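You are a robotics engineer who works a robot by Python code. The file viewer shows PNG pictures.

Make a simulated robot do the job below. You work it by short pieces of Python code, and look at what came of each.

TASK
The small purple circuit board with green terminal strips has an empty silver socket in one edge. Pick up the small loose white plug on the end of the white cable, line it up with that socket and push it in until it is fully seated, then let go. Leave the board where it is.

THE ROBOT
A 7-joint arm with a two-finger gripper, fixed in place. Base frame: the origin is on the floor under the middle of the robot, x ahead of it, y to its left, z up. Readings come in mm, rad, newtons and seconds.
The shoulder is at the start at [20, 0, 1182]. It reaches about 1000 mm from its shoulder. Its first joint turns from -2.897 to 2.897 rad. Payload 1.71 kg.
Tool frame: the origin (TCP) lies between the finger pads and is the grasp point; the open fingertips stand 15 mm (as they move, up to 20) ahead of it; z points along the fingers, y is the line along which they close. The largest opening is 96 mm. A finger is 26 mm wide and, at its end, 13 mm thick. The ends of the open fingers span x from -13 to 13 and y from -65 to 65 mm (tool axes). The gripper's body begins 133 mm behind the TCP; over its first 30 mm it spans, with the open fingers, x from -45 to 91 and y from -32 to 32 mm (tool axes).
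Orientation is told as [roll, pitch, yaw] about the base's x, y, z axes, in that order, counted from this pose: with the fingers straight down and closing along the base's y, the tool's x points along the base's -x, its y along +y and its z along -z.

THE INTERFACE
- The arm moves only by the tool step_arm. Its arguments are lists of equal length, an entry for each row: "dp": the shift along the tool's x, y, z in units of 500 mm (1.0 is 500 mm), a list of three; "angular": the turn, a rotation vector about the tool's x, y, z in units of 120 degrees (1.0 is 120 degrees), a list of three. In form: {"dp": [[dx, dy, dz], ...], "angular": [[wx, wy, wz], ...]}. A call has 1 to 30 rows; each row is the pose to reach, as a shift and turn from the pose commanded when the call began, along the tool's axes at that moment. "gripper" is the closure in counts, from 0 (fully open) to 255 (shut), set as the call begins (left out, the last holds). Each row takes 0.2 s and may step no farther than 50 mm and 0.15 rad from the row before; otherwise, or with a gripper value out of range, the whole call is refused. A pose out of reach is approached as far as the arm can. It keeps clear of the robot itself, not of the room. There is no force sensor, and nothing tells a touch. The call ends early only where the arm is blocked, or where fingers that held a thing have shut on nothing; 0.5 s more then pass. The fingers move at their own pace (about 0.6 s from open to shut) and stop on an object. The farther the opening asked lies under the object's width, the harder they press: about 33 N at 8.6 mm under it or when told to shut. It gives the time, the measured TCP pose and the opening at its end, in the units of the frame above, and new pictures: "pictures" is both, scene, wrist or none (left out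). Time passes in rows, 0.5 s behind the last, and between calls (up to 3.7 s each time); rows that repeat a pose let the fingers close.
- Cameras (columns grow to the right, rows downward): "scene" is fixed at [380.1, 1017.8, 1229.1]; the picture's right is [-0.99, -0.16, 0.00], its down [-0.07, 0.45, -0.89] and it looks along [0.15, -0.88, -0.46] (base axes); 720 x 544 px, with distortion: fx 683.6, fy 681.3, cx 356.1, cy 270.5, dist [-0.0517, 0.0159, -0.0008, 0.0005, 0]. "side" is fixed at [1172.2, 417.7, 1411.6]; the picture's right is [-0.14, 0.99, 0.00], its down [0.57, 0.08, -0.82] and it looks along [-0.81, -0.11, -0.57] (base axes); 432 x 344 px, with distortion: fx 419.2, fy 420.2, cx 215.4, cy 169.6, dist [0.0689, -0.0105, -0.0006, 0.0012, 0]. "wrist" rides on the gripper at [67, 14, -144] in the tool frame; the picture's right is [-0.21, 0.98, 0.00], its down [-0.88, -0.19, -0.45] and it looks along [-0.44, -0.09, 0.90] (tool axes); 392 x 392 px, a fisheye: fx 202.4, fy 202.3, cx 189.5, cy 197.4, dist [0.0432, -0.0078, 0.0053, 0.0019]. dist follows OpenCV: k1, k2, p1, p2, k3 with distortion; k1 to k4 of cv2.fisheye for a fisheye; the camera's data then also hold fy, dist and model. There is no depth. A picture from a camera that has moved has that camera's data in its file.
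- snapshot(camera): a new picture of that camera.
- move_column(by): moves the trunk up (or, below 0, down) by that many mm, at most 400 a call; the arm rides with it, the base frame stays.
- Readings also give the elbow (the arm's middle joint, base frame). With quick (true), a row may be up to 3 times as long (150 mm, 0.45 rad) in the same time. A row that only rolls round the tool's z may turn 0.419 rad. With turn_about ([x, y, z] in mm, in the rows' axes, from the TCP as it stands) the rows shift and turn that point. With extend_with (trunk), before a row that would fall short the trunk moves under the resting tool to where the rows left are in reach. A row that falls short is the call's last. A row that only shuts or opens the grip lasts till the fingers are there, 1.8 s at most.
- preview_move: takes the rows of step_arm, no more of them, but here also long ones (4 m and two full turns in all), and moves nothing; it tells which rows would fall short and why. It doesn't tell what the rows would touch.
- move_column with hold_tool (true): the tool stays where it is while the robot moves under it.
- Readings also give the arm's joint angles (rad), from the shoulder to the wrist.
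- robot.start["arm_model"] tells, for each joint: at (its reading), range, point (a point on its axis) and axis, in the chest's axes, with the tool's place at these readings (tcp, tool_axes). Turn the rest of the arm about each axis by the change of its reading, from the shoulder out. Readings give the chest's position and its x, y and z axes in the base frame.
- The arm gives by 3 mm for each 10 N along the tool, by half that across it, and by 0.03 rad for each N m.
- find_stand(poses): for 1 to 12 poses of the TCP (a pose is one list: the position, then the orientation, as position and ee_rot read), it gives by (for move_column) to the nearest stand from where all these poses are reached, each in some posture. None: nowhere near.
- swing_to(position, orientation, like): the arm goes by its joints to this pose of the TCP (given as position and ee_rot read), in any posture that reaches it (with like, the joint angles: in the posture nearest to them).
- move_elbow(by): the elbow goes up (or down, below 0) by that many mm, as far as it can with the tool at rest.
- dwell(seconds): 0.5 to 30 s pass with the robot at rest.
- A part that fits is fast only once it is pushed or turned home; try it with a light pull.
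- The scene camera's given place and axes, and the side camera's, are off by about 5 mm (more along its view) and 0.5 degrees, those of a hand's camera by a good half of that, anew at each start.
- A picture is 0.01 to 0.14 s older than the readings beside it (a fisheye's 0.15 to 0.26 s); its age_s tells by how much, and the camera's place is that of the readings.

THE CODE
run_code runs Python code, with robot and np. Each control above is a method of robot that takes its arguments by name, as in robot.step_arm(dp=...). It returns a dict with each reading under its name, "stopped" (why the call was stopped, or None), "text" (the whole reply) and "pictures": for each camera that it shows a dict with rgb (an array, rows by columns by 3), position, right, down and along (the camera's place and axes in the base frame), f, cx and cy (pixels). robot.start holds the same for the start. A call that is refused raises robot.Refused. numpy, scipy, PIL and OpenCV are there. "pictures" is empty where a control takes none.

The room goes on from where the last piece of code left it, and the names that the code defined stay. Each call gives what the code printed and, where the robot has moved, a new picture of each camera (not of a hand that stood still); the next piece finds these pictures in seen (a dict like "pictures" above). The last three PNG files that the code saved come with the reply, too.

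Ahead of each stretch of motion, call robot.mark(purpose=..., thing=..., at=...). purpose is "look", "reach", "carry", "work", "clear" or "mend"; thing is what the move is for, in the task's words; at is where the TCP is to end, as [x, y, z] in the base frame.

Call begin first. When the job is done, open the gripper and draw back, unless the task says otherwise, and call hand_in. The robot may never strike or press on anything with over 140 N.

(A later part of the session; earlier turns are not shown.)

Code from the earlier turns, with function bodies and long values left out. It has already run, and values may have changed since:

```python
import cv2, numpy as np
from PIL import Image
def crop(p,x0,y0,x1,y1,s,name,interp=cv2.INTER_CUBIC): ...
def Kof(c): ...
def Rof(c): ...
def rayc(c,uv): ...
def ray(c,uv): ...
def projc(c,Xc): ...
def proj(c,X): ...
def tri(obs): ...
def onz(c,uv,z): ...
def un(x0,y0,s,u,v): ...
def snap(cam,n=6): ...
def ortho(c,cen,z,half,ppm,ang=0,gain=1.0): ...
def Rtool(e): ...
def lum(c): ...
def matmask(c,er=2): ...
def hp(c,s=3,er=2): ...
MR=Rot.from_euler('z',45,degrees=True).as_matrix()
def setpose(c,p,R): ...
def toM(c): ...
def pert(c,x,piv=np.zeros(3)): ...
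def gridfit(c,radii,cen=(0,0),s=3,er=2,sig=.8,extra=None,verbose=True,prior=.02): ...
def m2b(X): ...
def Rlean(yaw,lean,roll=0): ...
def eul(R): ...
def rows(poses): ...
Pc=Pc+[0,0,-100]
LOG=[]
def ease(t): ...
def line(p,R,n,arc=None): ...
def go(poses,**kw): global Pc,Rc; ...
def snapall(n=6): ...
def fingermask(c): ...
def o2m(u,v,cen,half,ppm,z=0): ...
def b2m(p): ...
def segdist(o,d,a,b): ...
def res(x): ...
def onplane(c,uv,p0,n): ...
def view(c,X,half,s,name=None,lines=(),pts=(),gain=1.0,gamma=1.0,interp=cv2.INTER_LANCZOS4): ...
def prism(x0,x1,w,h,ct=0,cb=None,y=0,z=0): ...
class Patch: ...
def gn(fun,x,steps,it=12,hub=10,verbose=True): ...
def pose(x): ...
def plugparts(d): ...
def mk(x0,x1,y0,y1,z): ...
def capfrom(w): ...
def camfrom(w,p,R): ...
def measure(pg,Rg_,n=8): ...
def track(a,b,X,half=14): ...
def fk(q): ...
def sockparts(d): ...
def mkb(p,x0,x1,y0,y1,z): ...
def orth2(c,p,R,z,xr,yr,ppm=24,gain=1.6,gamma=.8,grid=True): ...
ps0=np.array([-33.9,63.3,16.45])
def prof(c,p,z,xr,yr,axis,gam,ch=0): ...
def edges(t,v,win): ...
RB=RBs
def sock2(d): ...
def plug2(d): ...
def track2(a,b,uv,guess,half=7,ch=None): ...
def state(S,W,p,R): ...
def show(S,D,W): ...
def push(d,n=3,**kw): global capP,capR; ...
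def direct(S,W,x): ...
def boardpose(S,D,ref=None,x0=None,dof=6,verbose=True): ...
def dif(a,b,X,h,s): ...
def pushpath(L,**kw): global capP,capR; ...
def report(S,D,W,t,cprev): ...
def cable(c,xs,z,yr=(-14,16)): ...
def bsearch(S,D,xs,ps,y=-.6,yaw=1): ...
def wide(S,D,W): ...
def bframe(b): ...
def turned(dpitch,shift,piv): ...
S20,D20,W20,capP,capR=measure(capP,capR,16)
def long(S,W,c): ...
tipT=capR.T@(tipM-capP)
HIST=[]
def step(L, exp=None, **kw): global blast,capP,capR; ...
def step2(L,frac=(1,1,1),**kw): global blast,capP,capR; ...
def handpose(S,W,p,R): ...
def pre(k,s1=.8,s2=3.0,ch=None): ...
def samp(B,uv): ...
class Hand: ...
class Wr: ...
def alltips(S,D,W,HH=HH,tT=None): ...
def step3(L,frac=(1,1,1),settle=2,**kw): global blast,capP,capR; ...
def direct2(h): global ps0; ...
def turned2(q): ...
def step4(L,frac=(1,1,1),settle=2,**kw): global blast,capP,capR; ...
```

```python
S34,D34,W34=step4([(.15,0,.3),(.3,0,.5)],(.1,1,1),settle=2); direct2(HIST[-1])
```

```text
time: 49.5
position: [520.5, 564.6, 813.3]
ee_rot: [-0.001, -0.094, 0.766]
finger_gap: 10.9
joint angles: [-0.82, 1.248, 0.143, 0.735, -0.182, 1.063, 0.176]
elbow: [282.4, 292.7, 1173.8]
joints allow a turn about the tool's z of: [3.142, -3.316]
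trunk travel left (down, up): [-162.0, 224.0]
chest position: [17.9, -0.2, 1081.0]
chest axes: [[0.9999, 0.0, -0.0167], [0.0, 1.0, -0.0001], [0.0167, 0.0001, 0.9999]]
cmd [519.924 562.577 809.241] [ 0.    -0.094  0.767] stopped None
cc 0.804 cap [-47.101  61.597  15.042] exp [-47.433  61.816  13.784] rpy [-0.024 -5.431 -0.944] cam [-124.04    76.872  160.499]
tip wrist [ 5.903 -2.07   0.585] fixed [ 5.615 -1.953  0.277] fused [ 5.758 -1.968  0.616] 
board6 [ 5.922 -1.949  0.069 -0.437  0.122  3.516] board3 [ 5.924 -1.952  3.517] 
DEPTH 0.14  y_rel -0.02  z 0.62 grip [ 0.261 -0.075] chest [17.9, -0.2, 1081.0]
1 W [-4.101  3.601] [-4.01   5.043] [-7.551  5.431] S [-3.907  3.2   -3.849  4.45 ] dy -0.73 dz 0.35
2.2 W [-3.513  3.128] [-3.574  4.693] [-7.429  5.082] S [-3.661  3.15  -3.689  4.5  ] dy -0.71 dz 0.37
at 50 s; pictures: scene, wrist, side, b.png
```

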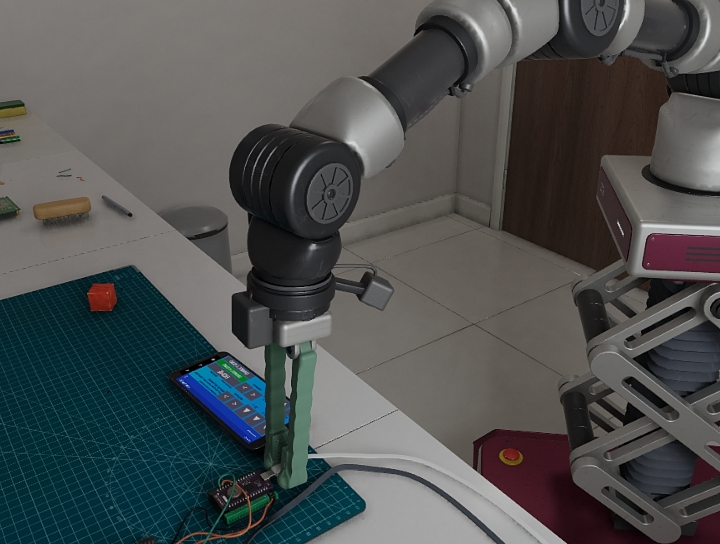

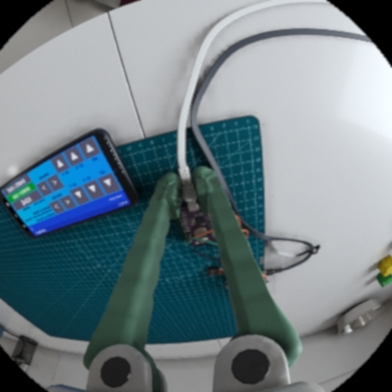

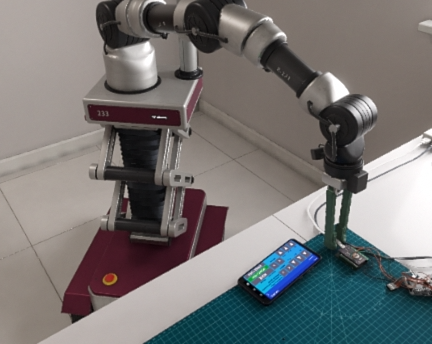

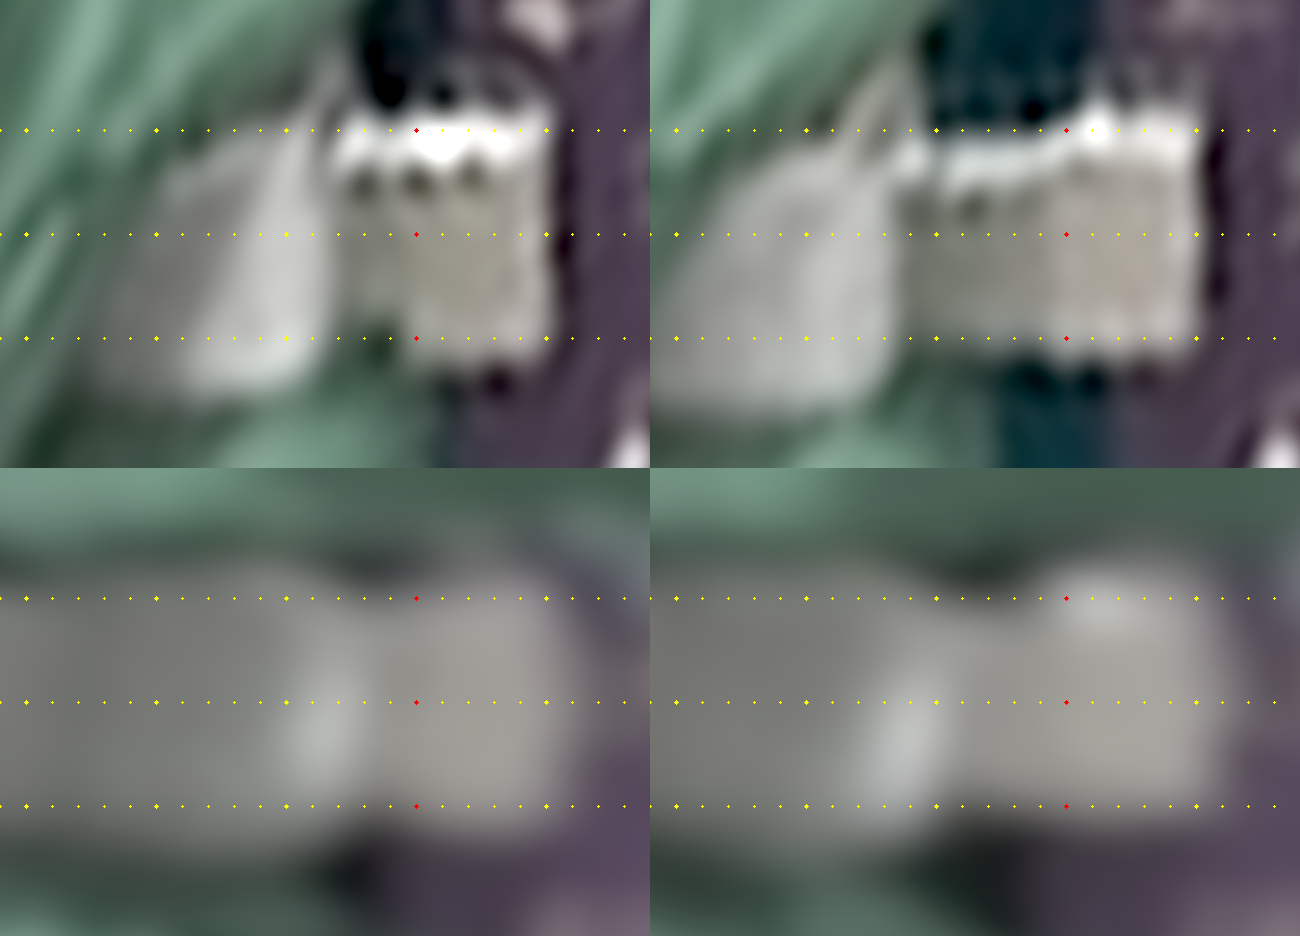

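```python
S35,D35,W35=step4([(.15,.05,-.2),(.35,.1,-.3),(.55,.1,-.3),(.75,.1,-.3)],(.1,1,1),settle=2); direct2(HIST[-1])
```

```text
time: 50.8
position: [520.5, 564.5, 813.2]
ee_rot: [-0.001, -0.094, 0.766]
finger_gap: 10.9
joint angles: [-0.82, 1.248, 0.143, 0.735, -0.182, 1.063, 0.176]
elbow: [282.4, 292.7, 1173.8]
joints allow a turn about the tool's z of: [2.967, -3.316]
trunk travel left (down, up): [-162.0, 224.0]
chest position: [17.8, -0.2, 1081.0]
chest axes: [[0.9999, 0.0, -0.0167], [0.0, 1.0, -0.0001], [0.0167, 0.0001, 0.9999]]
cmd [520.419 563.149 808.941] [ 0.    -0.094  0.767] stopped None
cc 0.802 cap [-47.204  61.722  14.818] exp [-47.026  61.821  14.719] rpy [-0.038 -5.411 -0.942] cam [-124.092   77.032  160.298]
tip wrist [ 5.804 -1.973  0.363] fixed [ 5.519 -2.049  0.167] fused [ 5.673 -1.96   0.558] 
board6 [ 5.805 -2.019  0.094 -0.324  0.233  3.532] board3 [ 5.811 -2.027  3.598] 
DEPTH 0.17  y_rel 0.07  z 0.56 grip [ 0.21  -0.051] chest [17.8, -0.2, 1081.0]
1 W [-3.922  3.774] [-4.087  5.062] [-7.634  5.348] S [-3.782  3.25  -4.096  4.45 ] dy -0.52 dz 0.34
2.2 W [-3.355  3.31 ] [-3.66   4.749] [-7.533  5.045] S [-3.504  3.25  -3.827  4.5  ] dy -0.53 dz 0.36
at 51 s; pictures: scene, wrist, side, b.png
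```

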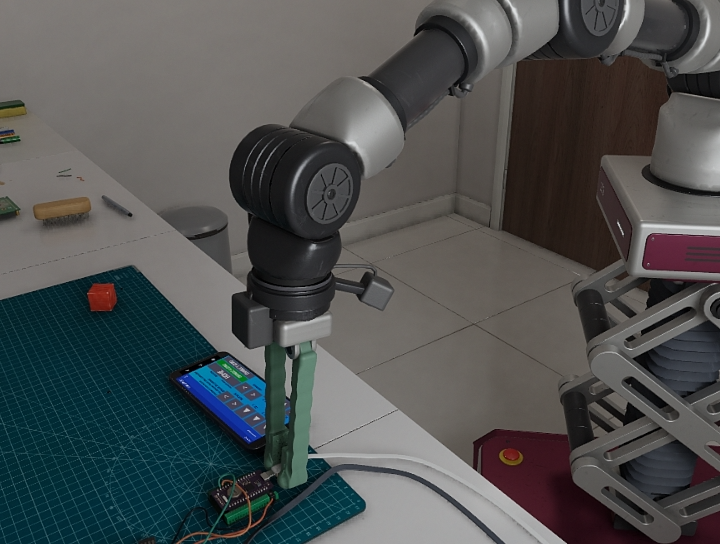

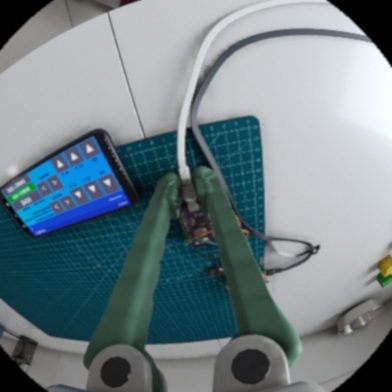

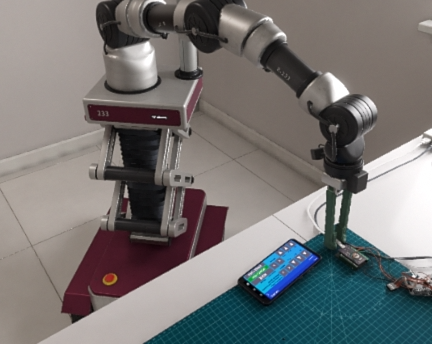

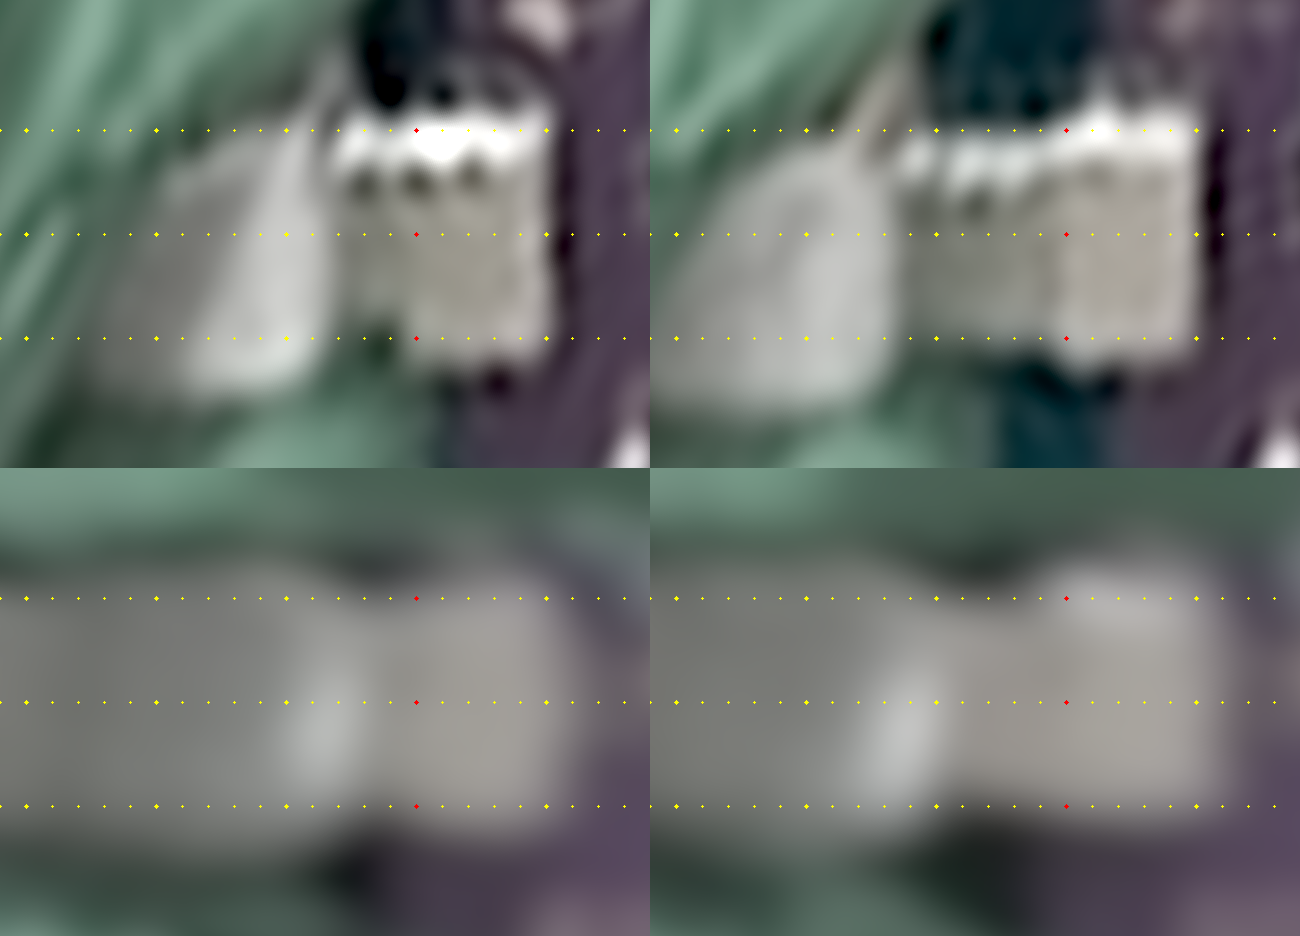

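```python
S36,D36,W36=step4([(.1,0,-.35)],(.1,1,1),settle=2); direct2(HIST[-1])
```

```text
time: 51.5
position: [520.0, 565.4, 812.5]
ee_rot: [-0.001, -0.094, 0.766]
finger_gap: 10.9
joint angles: [-0.822, 1.251, 0.143, 0.73, -0.182, 1.065, 0.175]
elbow: [284.4, 293.4, 1174.2]
joints allow a turn about the tool's z of: [2.967, -3.316]
trunk travel left (down, up): [-162.0, 224.0]
chest position: [17.8, -0.2, 1081.0]
chest axes: [[0.9999, 0.0, -0.0167], [0.0, 1.0, -0.0001], [0.0167, 0.0001, 0.9999]]
cmd [520.494 563.215 808.591] [ 0.    -0.094  0.767] stopped None
cc 0.805 cap [-46.766  61.837  13.986] exp [-47.191  61.828  14.452] rpy [-0.013 -5.407 -0.918] cam [-123.651   77.048  159.478]
tip wrist [ 6.279 -1.828 -0.588] fixed [ 5.977 -1.901 -0.711] fused [ 6.074 -1.837 -0.216] 
board6 [ 5.455 -2.386 -0.017 -0.665  0.258  3.93 ] board3 [ 5.508 -2.277  3.953] 
DEPTH 0.92  y_rel 0.44  z -0.22 grip [ 0.221 -0.074] chest [17.8, -0.2, 1081.0]
1 W [-3.474  4.326] [-4.098  5.145] [-7.281  5.521] S [-2.449  4.35  -3.992  4.4  ] dy -0.06 dz -0.38
2.2 W [-2.918  3.9  ] [-3.723  4.943] [-7.239  5.221] S [-2.297  4.3   -3.84   4.35 ] dy -0.08 dz -0.41
at 52 s; pictures: scene, wrist, side, b.png
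```

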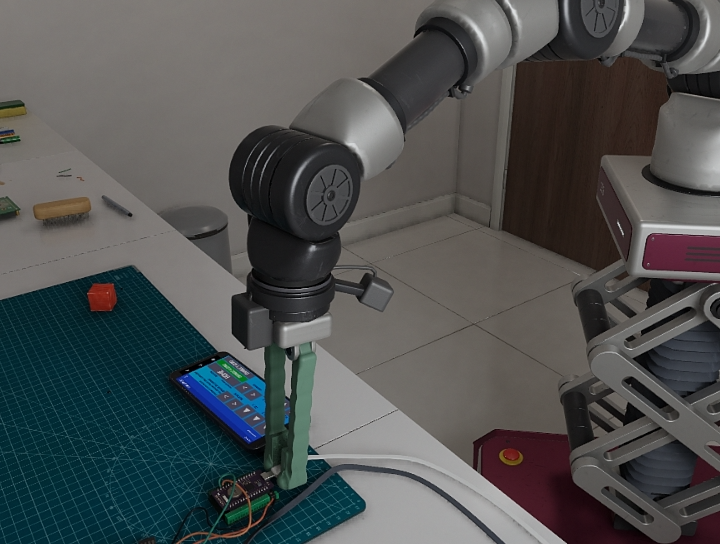

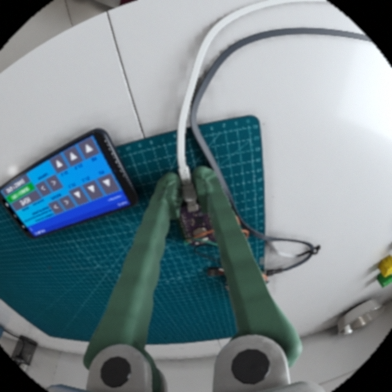

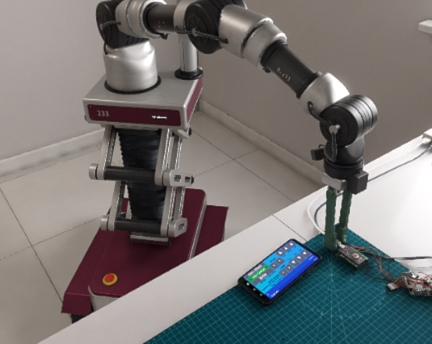

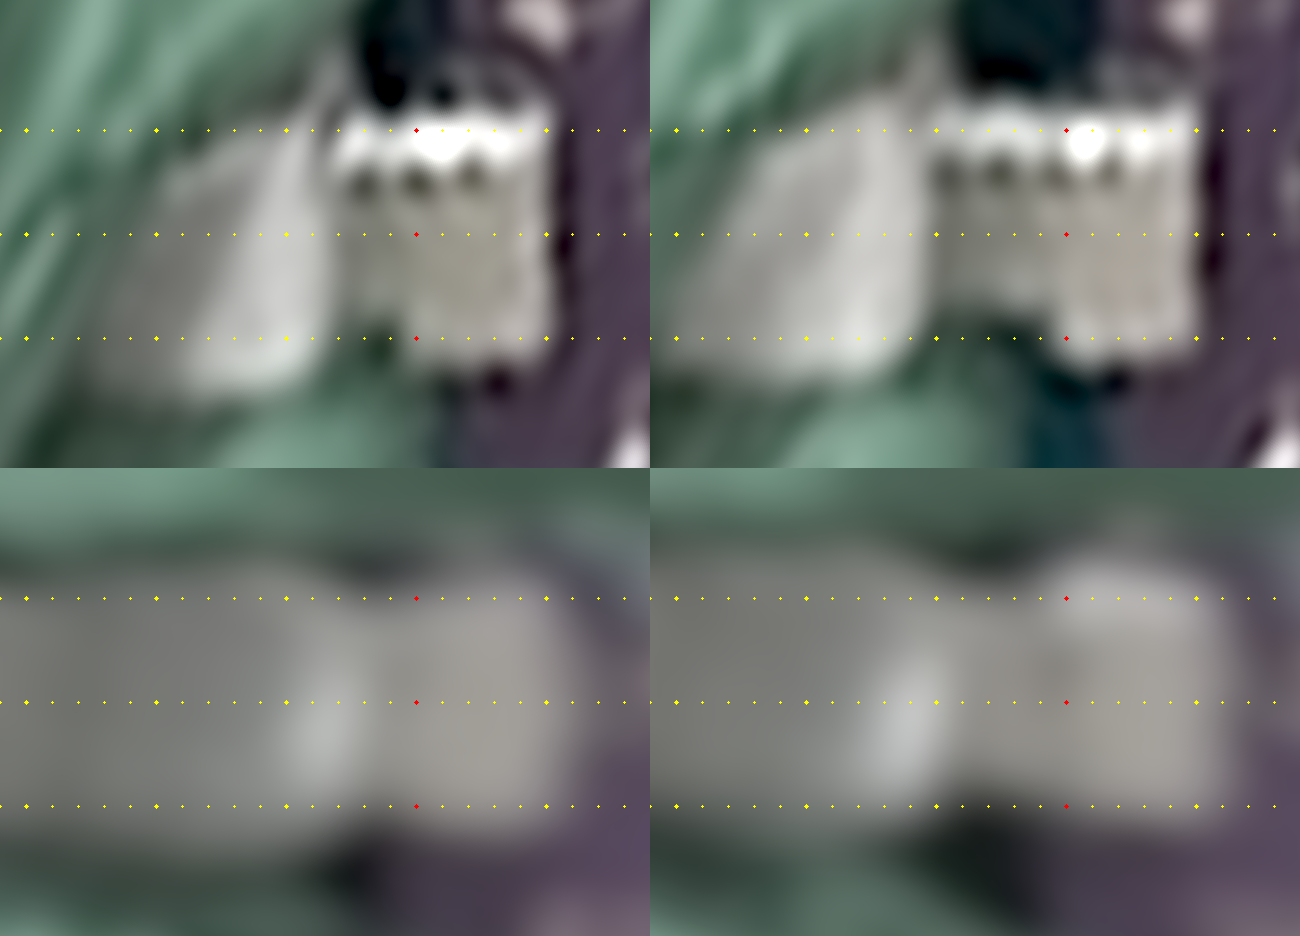

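```python
S37,D37,W37=step4([(1.1,0,.05),(2.2,0.05,.1),(3.3,0.1,.1)],(.1,1,1),settle=2)
```

```text
time: 52.6
position: [523.8, 566.3, 812.9]
ee_rot: [-0.001, -0.094, 0.766]
finger_gap: 10.9
joint angles: [-0.822, 1.267, 0.143, 0.695, -0.182, 1.084, 0.171]
elbow: [284.9, 294.5, 1168.3]
joints allow a turn about the tool's z of: [2.967, -3.316]
trunk travel left (down, up): [-162.0, 224.0]
chest position: [17.9, -0.1, 1081.0]
chest axes: [[0.9999, 0.0, -0.0167], [0.0, 1.0, -0.0001], [0.0167, 0.0001, 0.9999]]
cmd [522.897 565.479 808.691] [ 0.    -0.094  0.767] stopped None
cc 0.813 cap [-43.78   61.158  14.357] exp [-46.382  62.022  13.953] rpy [-0.031 -5.47  -0.954] cam [-120.815   76.465  159.76 ]
tip wrist [ 9.238 -2.318 -0.034] fixed [ 9.418 -2.233 -0.247] fused [ 9.32  -2.361 -0.082] 
board6 [ 6.47  -2.169  0.283 -0.156  0.6    3.149] board3 [ 6.488 -2.319  3.481] 
DEPTH 3.15  y_rel -0.04  z -0.08 grip [ 0.27  -0.192] chest [17.9, -0.1, 1081.0]
at 53 s; pictures: scene, wrist, side, b.png
```

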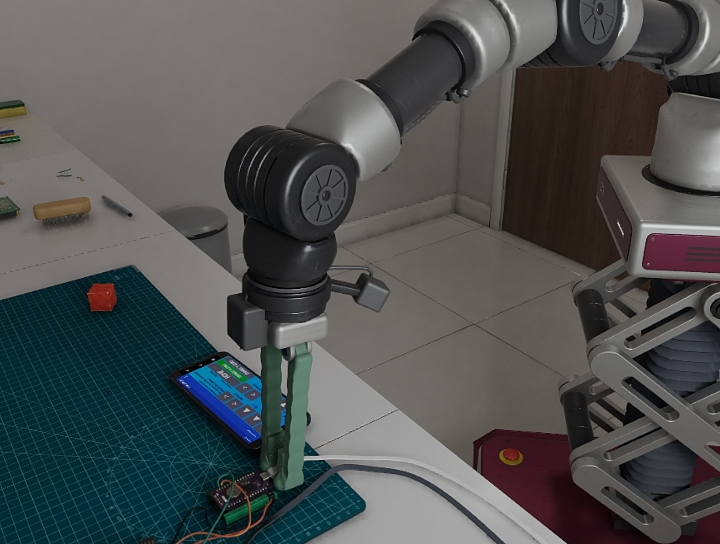

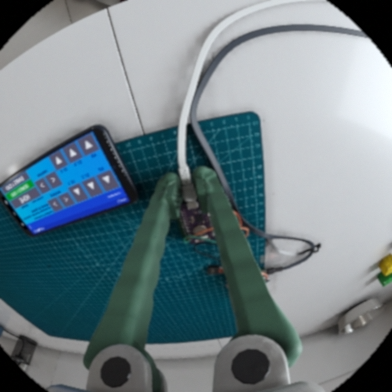

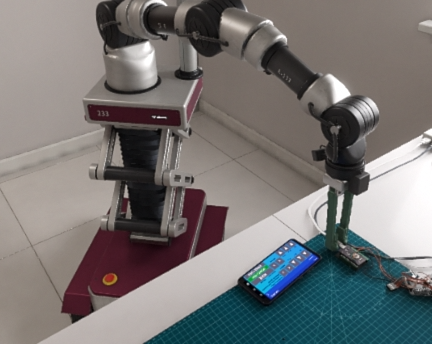

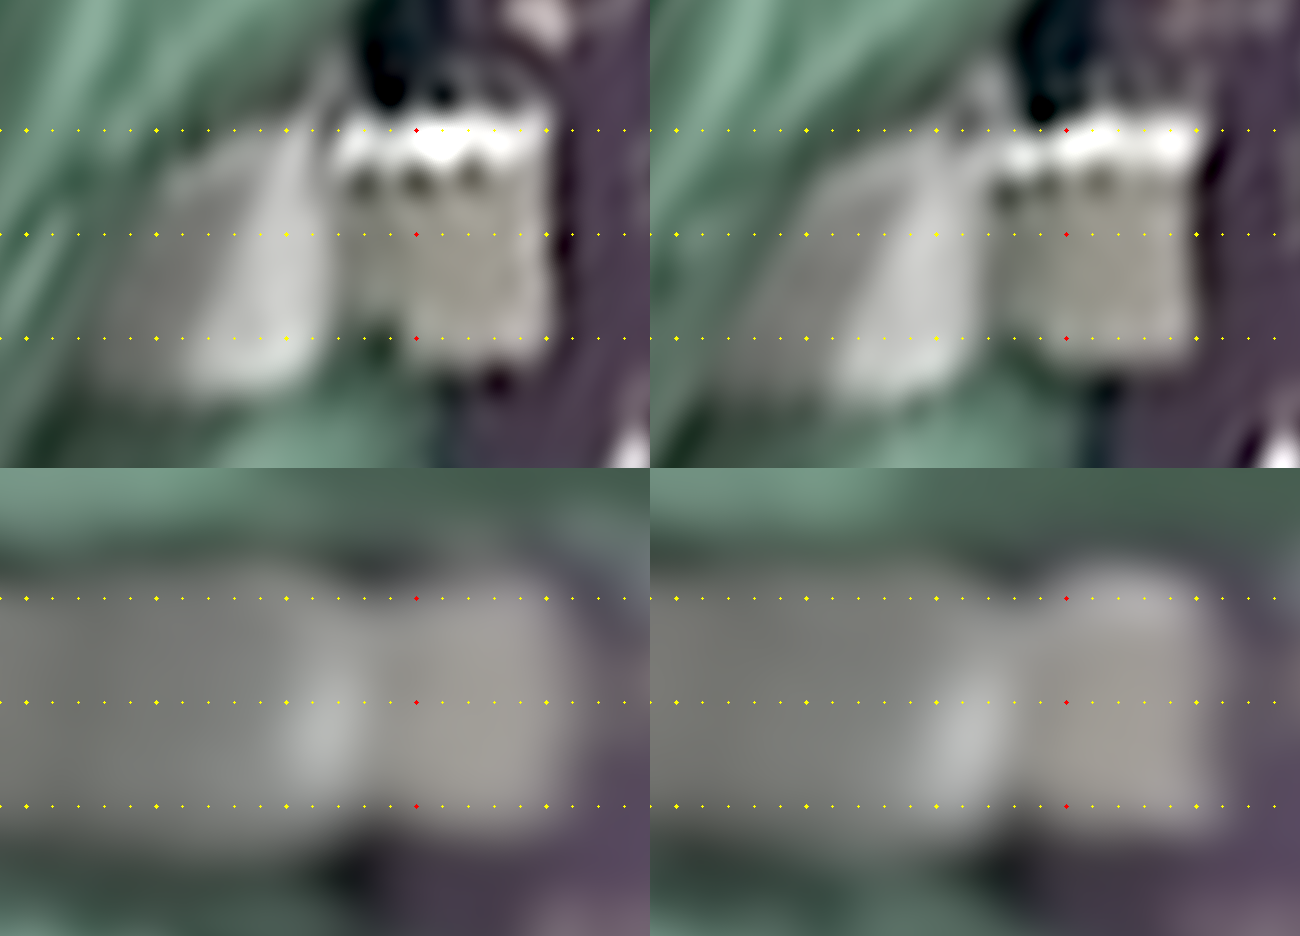

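```python
import inspect
S,D,W,capP,capR=measure(capP,capR,14)
wide(S,D,W)
Image.fromarray(S['rgb']).resize((1440,1088),Image.LANCZOS).save('a.png')
Image.fromarray(np.clip(W['f32'],0,255).astype(np.uint8)).resize((1176,1176),Image.LANCZOS).save('b.png')
print(HIST[-1]['B'],HIST[-1]['C'],HIST[-1]['t'])
```

```text
cc 0.813 cap [-43.778  61.162  14.346] exp [-43.793  61.281  14.405] rpy [-0.035 -5.471 -0.955] cam [-120.816   76.483  159.746]
[ 6.47  -2.169  0.283 -0.156  0.6    3.149] [ 6.488 -2.319  3.481] [ 9.32  -2.361 -0.082]
at 53 s; pictures: c.png, a.png, b.png
```

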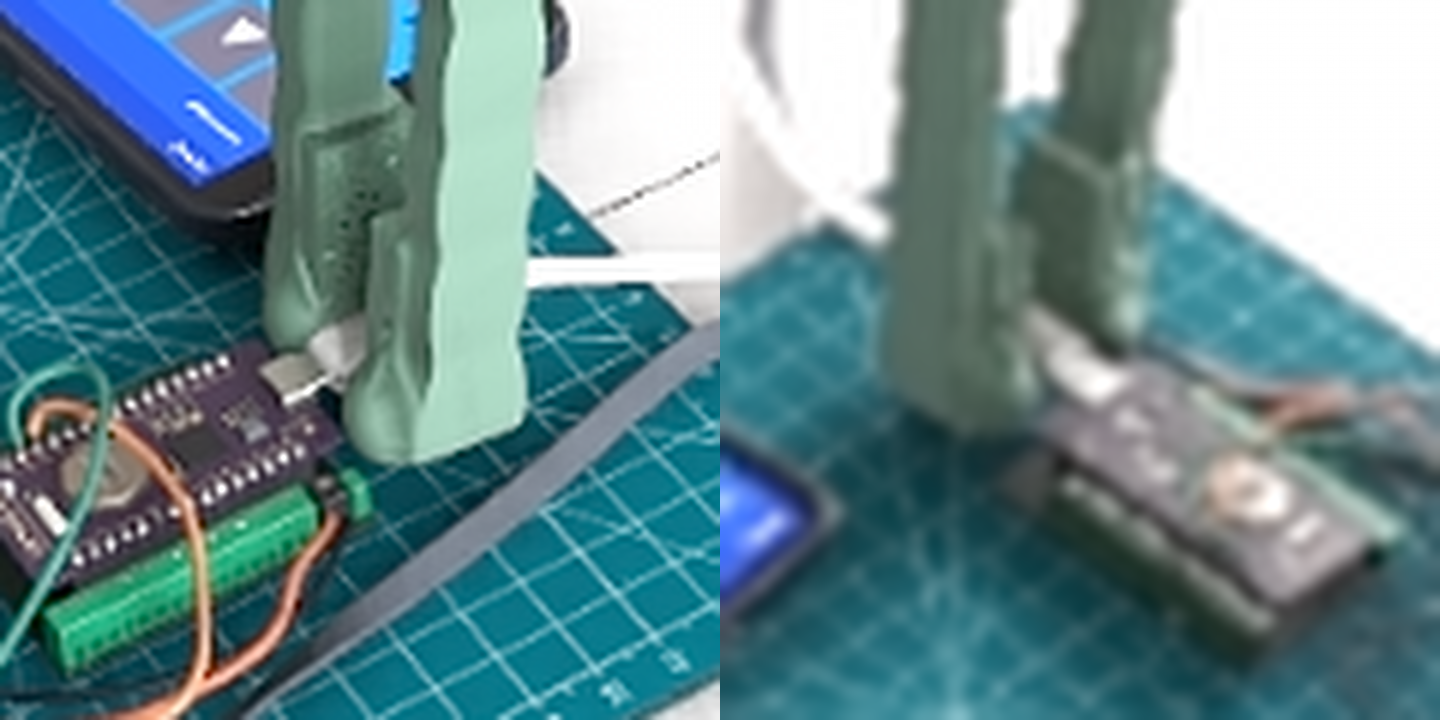

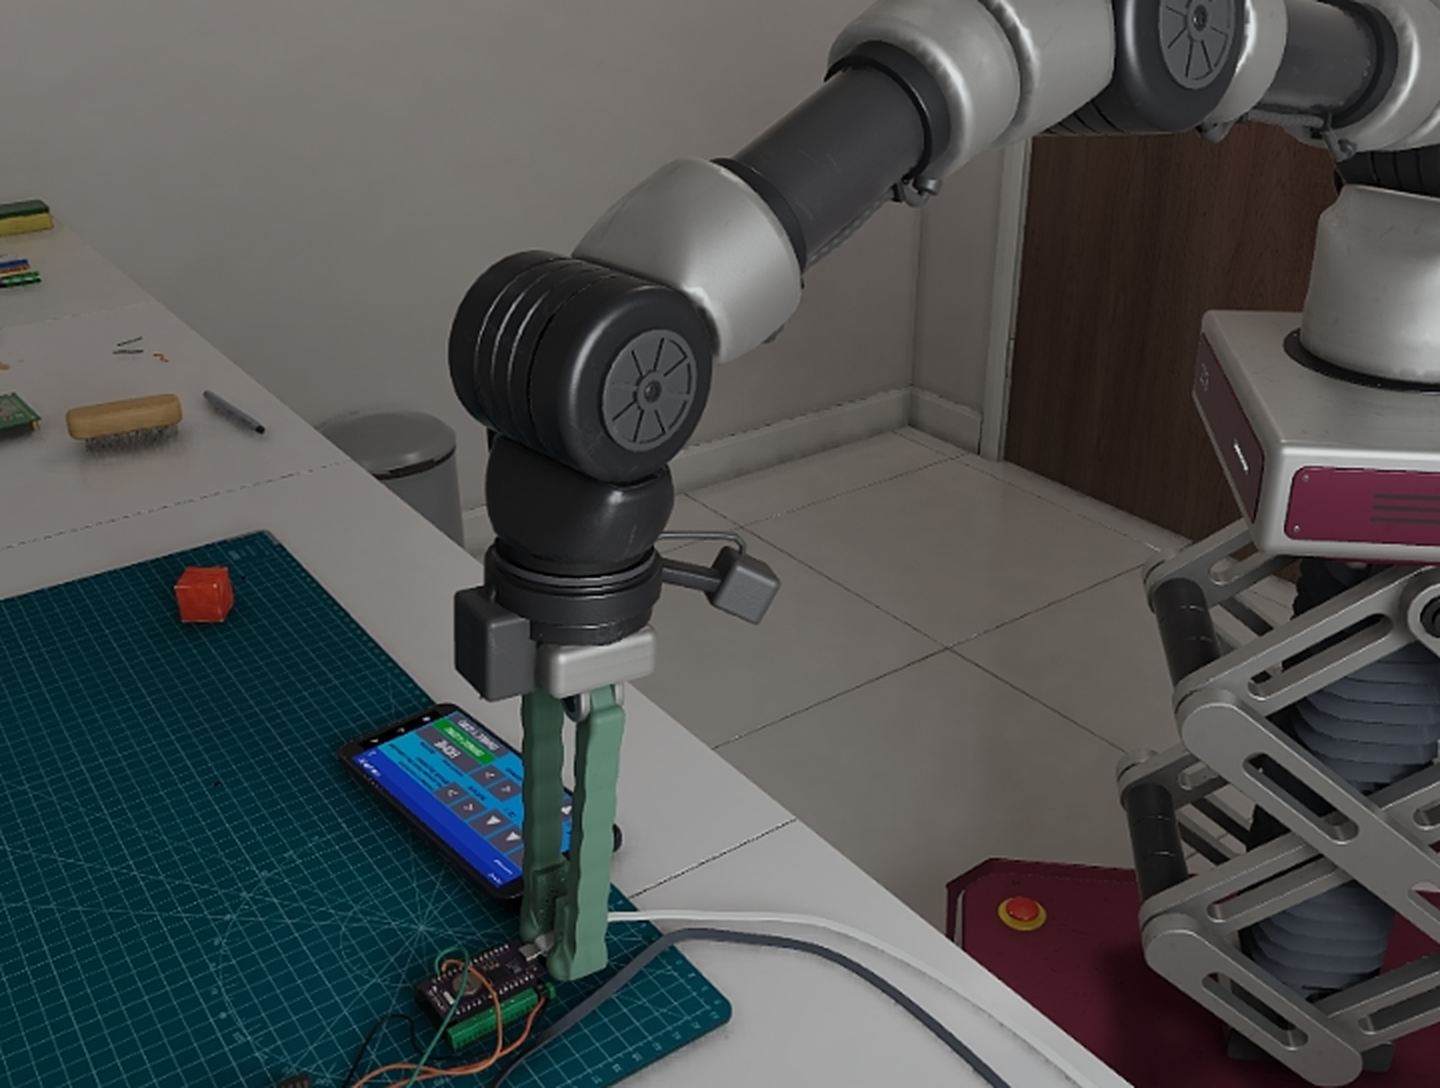

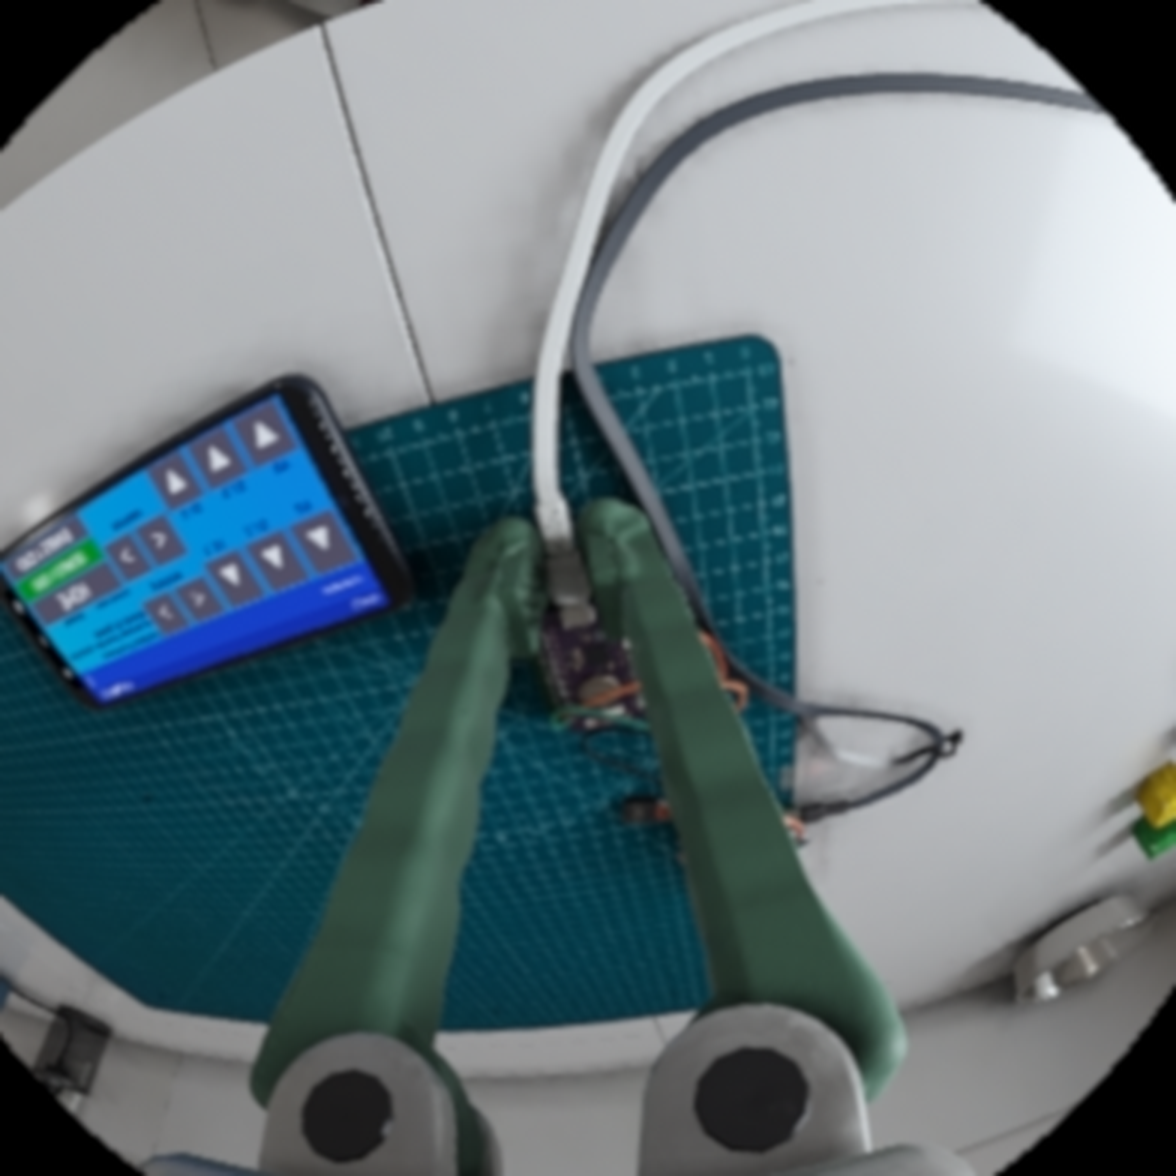

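```python
np.set_printoptions(precision=2,suppress=True,linewidth=200)
for i,l in enumerate(LOG):
    r=l.get('r',{})
    if 'position' not in r: 
        print(i,list(l.keys())); continue
    pc=RB.T@(b2m(l['Pc'])-ps0); pm=RB.T@(b2m(np.array(r['position']))-ps0)
    cp=RB.T@(l['cap']-ps0) if 'cap' in l else None
    print(i,'cmd',pc,'meas-cmd',pm-pc,'cap',cp,'lean',round(np.degrees(eul(l['Rc']))[1],1),'capR',np.degrees(eul(l['capR'])) if 'capR' in l else None, 'S' in l)
print(list(LOG[-1]['r'].keys()))
print(tipT)
```

```text
0 cmd [-45.54 -51.13  53.4 ] meas-cmd [1.13 2.18 1.85] cap None lean -7.0 capR None True
1 cmd [-42.61 -28.11  11.07] meas-cmd [0.69 1.28 2.48] cap [-38.05 -21.99  -2.68] lean -7.0 capR [-0.07 -6.99 -0.02] True
2 cmd [-41.96 -28.87   4.3 ] meas-cmd [-0.37  1.86  4.35] cap [-37.86 -22.11  -6.92] lean -7.0 capR [-0.05 -7.06  0.01] True
3 cmd [-41.75 -29.06   2.8 ] meas-cmd [0.05 0.96 6.15] cap [-37.38 -23.13  -7.85] lean -7.0 capR [ 0.11 -6.97 -0.02] True
4 cmd [-41.75 -29.06   5.3 ] meas-cmd [1.32 2.24 4.45] cap [-37.3  -22.19  -7.78] lean -7.0 capR [ 0.05 -7.15 -0.04] True
5 cmd [-25.72  -5.36  19.75] meas-cmd [-0.55  1.    1.6 ] cap [-22.66   0.39   5.1 ] lean -7.0 capR [-0.04 -7.18 -3.45] True
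6 cmd [-21.92  -4.93  19.75] meas-cmd [-0.02  0.47  3.2 ] cap [-18.78   1.57   4.63] lean -7.0 capR [-0.02 -7.13 -3.42] True
7 cmd [-21.22  -5.68  19.35] meas-cmd [-0.53  1.59  3.5 ] cap [-17.73   1.12   4.81] lean -7.0 capR [-0.03 -7.11 -3.45] True
8 cmd [-21.22  -6.18  18.95] meas-cmd [0.5  1.44 3.4 ] cap [-17.33   0.65   4.79] lean -7.0 capR [-0.04 -7.18 -3.44] True
9 cmd [-18.22  -6.08  18.95] meas-cmd [0.82 0.27 3.1 ] cap [-14.84   0.08   4.24] lean -7.0 capR [-0.02 -7.24 -3.44] True
10 cmd [-15.62  -5.78  18.95] meas-cmd [-0.78  1.09  2.5 ] cap [-12.43   0.1    4.77] lean -7.0 capR [-0.05 -7.21 -3.46] True
11 cmd [-18.12  -5.78  18.95] meas-cmd [-0.03  0.77  3.8 ] cap [-13.67   0.15   4.63] lean -7.0 capR [-0.03 -7.2  -3.43] True
12 cmd [-13.92  -5.68  17.65] meas-cmd [-1.52  1.47  2.5 ] cap [-11.34   0.78   4.1 ] lean -7.0 capR [-0.07 -7.17 -3.47] True
13 cmd [-16.72  -5.68  18.65] meas-cmd [-0.19 -0.03  3.9 ] cap [-11.99   0.19   4.4 ] lean -7.0 capR [-0.02 -7.25 -3.45] True
14 cmd [-12.52  -5.68  15.65] meas-cmd [-1.72  1.62  5.1 ] cap [-10.34   0.54   3.32] lean -7.0 capR [-0.03 -7.3  -3.46] True
15 cmd [-11.52  -5.68  18.05] meas-cmd [-1.2   1.07  3.9 ] cap [-7.89  0.46  3.97] lean -7.0 capR [-0.04 -7.17 -3.46] True
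16 cmd [-18.35  -5.38  20.01] meas-cmd [0.41 1.52 2.64] cap [-14.3    0.74   5.71] lean -2.0 capR [-0.29 -1.5  -3.5 ] True
17 cmd [-19.6   -5.44  18.41] meas-cmd [0.86 0.55 3.24] cap [-14.66   0.12   4.06] lean -7.0 capR [ 0.24 -6.99 -3.51] True
18 cmd [-19.7   -4.94  12.41] meas-cmd [0.72 1.73 3.44] cap [-14.86   1.34  -2.09] lean -7.0 capR [ 0.34 -6.86 -3.54] True
19 cmd [-19.7   -5.24  12.41] meas-cmd [1.17 0.43 2.84] cap [-14.88   0.93  -2.63] lean -7.0 capR [ 0.1  -7.25 -3.51] True
20 cmd [-19.1   -5.24  12.94] meas-cmd [0.96 2.37 1.61] cap [-14.66   0.95  -1.41] lean -5.4 capR [ 0.07 -5.69 -3.08] True
21 cmd [-17.13  -5.24  12.14] meas-cmd [-0.73  1.18  2.41] cap [-13.17   1.25  -2.41] lean -5.4 capR [ 0.08 -5.35 -3.25] True
22 cmd [-28.13  -5.24  12.34] meas-cmd [0.85 1.25 2.01] cap [-22.67   0.43  -1.76] lean -5.4 capR [ 0.06 -5.42 -3.26] True
23 cmd [-23.13  -5.34  12.34] meas-cmd [0.75 1.01 2.41] cap [-18.57   0.55  -3.39] lean -5.4 capR [ 0.1  -5.31 -3.24] True
24 cmd [-18.13  -5.04  12.44] meas-cmd [ 0.97 -0.04  3.21] cap [-14.48   1.42  -2.27] lean -5.4 capR [ 0.07 -5.38 -3.25] True
25 cmd [-20.13  -6.04  12.74] meas-cmd [2.37 0.28 2.81] cap [-15.6    0.01  -1.79] lean -5.4 capR [ 0.07 -5.39 -3.27] True
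26 cmd [-19.93  -6.99  13.04] meas-cmd [0.93 0.73 2.31] cap [-15.93  -0.66  -2.03] lean -5.4 capR [ 0.08 -5.37 -3.24] True
27 cmd [-18.53  -8.14  13.34] meas-cmd [1.71 2.08 2.71] cap [-13.86  -1.8   -1.43] lean -5.4 capR [-0.07 -5.47 -0.9 ] True
28 cmd [-17.53  -8.1   12.99] meas-cmd [0.65 1.97 3.16] cap [-13.85  -1.48  -1.62] lean -5.4 capR [-0.03 -5.41 -0.91] True
29 cmd [-17.03  -8.1   12.49] meas-cmd [1.69 1.   1.86] cap [-13.08  -1.31  -1.82] lean -5.4 capR [-0.04 -5.42 -0.94] True
30 cmd [-34.03  -8.9   12.49] meas-cmd [1.25 0.96 3.16] cap [-29.12  -2.83  -2.47] lean -5.4 capR [-0.04 -5.44 -0.96] True
31 cmd [-20.23  -8.9   12.29] meas-cmd [1.46 0.03 3.16] cap [-15.85  -2.33  -2.12] lean -5.4 capR [-0.03 -5.43 -0.91] True
32 cmd [-18.58  -8.8   12.29] meas-cmd [0.61 1.89 2.16] cap [-13.45  -2.41  -3.15] lean -5.4 capR [-0.02 -5.39 -0.94] True
33 cmd [-18.28  -8.8   12.79] meas-cmd [1.77 1.13 4.06] cap [-13.07  -2.49  -1.41] lean -5.4 capR [-0.02 -5.43 -0.94] True
34 cmd [-17.53  -8.7   12.49] meas-cmd [0.96 0.96 4.26] cap [-13.18  -2.38  -1.63] lean -5.4 capR [-0.04 -5.41 -0.94] True
35 cmd [-17.43  -8.7   12.14] meas-cmd [1.08 1.96 3.91] cap [-12.75  -2.23  -2.46] lean -5.4 capR [-0.01 -5.41 -0.92] True
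36 cmd [-14.13  -8.6   12.24] meas-cmd [1.22 0.02 4.21] cap [-9.73 -2.73 -2.1 ] lean -5.4 capR [-0.03 -5.47 -0.96] True
['stopped', 'text', 'time', 'position', 'ee_rot', 'finger_gap', 'joint angles', 'elbow', "joints allow a turn about the tool's z of", 'trunk travel left (down, up)', 'chest position', 'chest axes', 'pictures']
[-19.09  -0.53  -0.22]
at 53 s; pictures: none, as the robot has not moved
```

```python
L=[(0.6,0.03,-0.8,0.3),(1.2,0.06,-1.7,0.6),(1.9,0.1,-2.6,0.8),(2.8,0.14,-3.2,0.8)]
T=[turned2(q) for q in L]
print(np.degrees(eul(T[-1][1])))
print(robot.preview_move(**rows([t[:2] for t in T]+[turned2((7,.3,-5,1.2))[:2]]))['text'])
```

```text
[ 0.03 -4.6  43.95]
every row is in reach
at 53 s; pictures: scene, wrist, side
```

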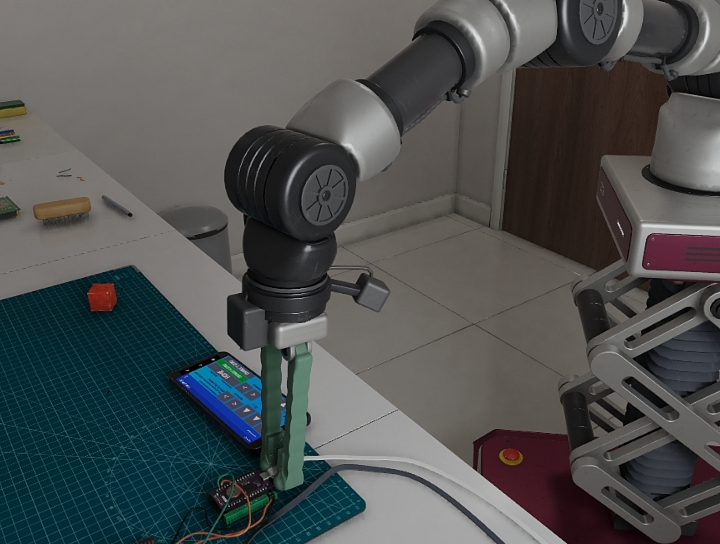

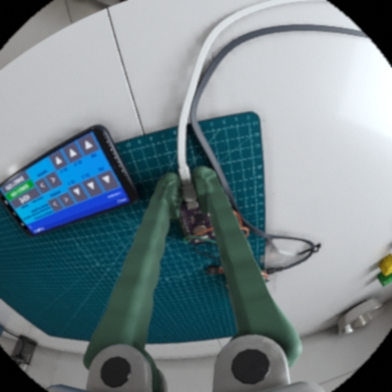

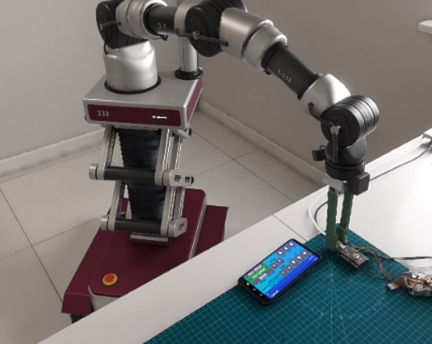

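```python
L=[(0.6,0.03,-0.9,0.3),(1.3,0.06,-1.8,0.6),(2.2,0.1,-2.5,0.8),(3.2,0.15,-2.8,0.8)]
robot.mark(purpose="work",thing="small white plug, pressed home into the silver socket",at=[float(v) for v in turned2(L[-1])[0]])
S,D,W=step4(L,frac=(.6,1,.3),settle=1)
wide(S,D,W)
```

```text
time: 53.8
position: [524.4, 568.5, 810.9]
ee_rot: [0.0, -0.08, 0.764]
finger_gap: 10.9
joint angles: [-0.826, 1.304, 0.147, 0.614, -0.178, 1.141, 0.162]
elbow: [284.5, 294.7, 1153.4]
joints allow a turn about the tool's z of: [2.967, -3.142]
trunk travel left (down, up): [-162.0, 224.0]
chest position: [17.6, -0.4, 1081.0]
chest axes: [[0.9999, 0.0, -0.0164], [0.0, 1.0, 0.0002], [0.0164, -0.0002, 0.9999]]
cmd [525.31 567.82 806.17] [ 0.   -0.08  0.77] stopped None
cc 0.813 cap [-41.43  61.82  13.91] exp [-41.88  61.2   13.77] rpy [ 0.03 -4.56 -0.96] cam [-116.15   76.93  160.53]
tip wrist [11.65 -1.53 -0.97] fixed [11.76 -1.99 -1.52] fused [11.77 -1.64 -0.93] 
board6 [ 8.52 -1.81  0.1  -0.07  0.21  2.87] board3 [ 8.53 -1.86  3.02] 
DEPTH 3.55  y_rel 0.22  z -0.93 grip [0.24 0.03] chest [17.6, -0.4, 1081.0]
at 54 s; pictures: scene, wrist, side, b.png, c.png
```

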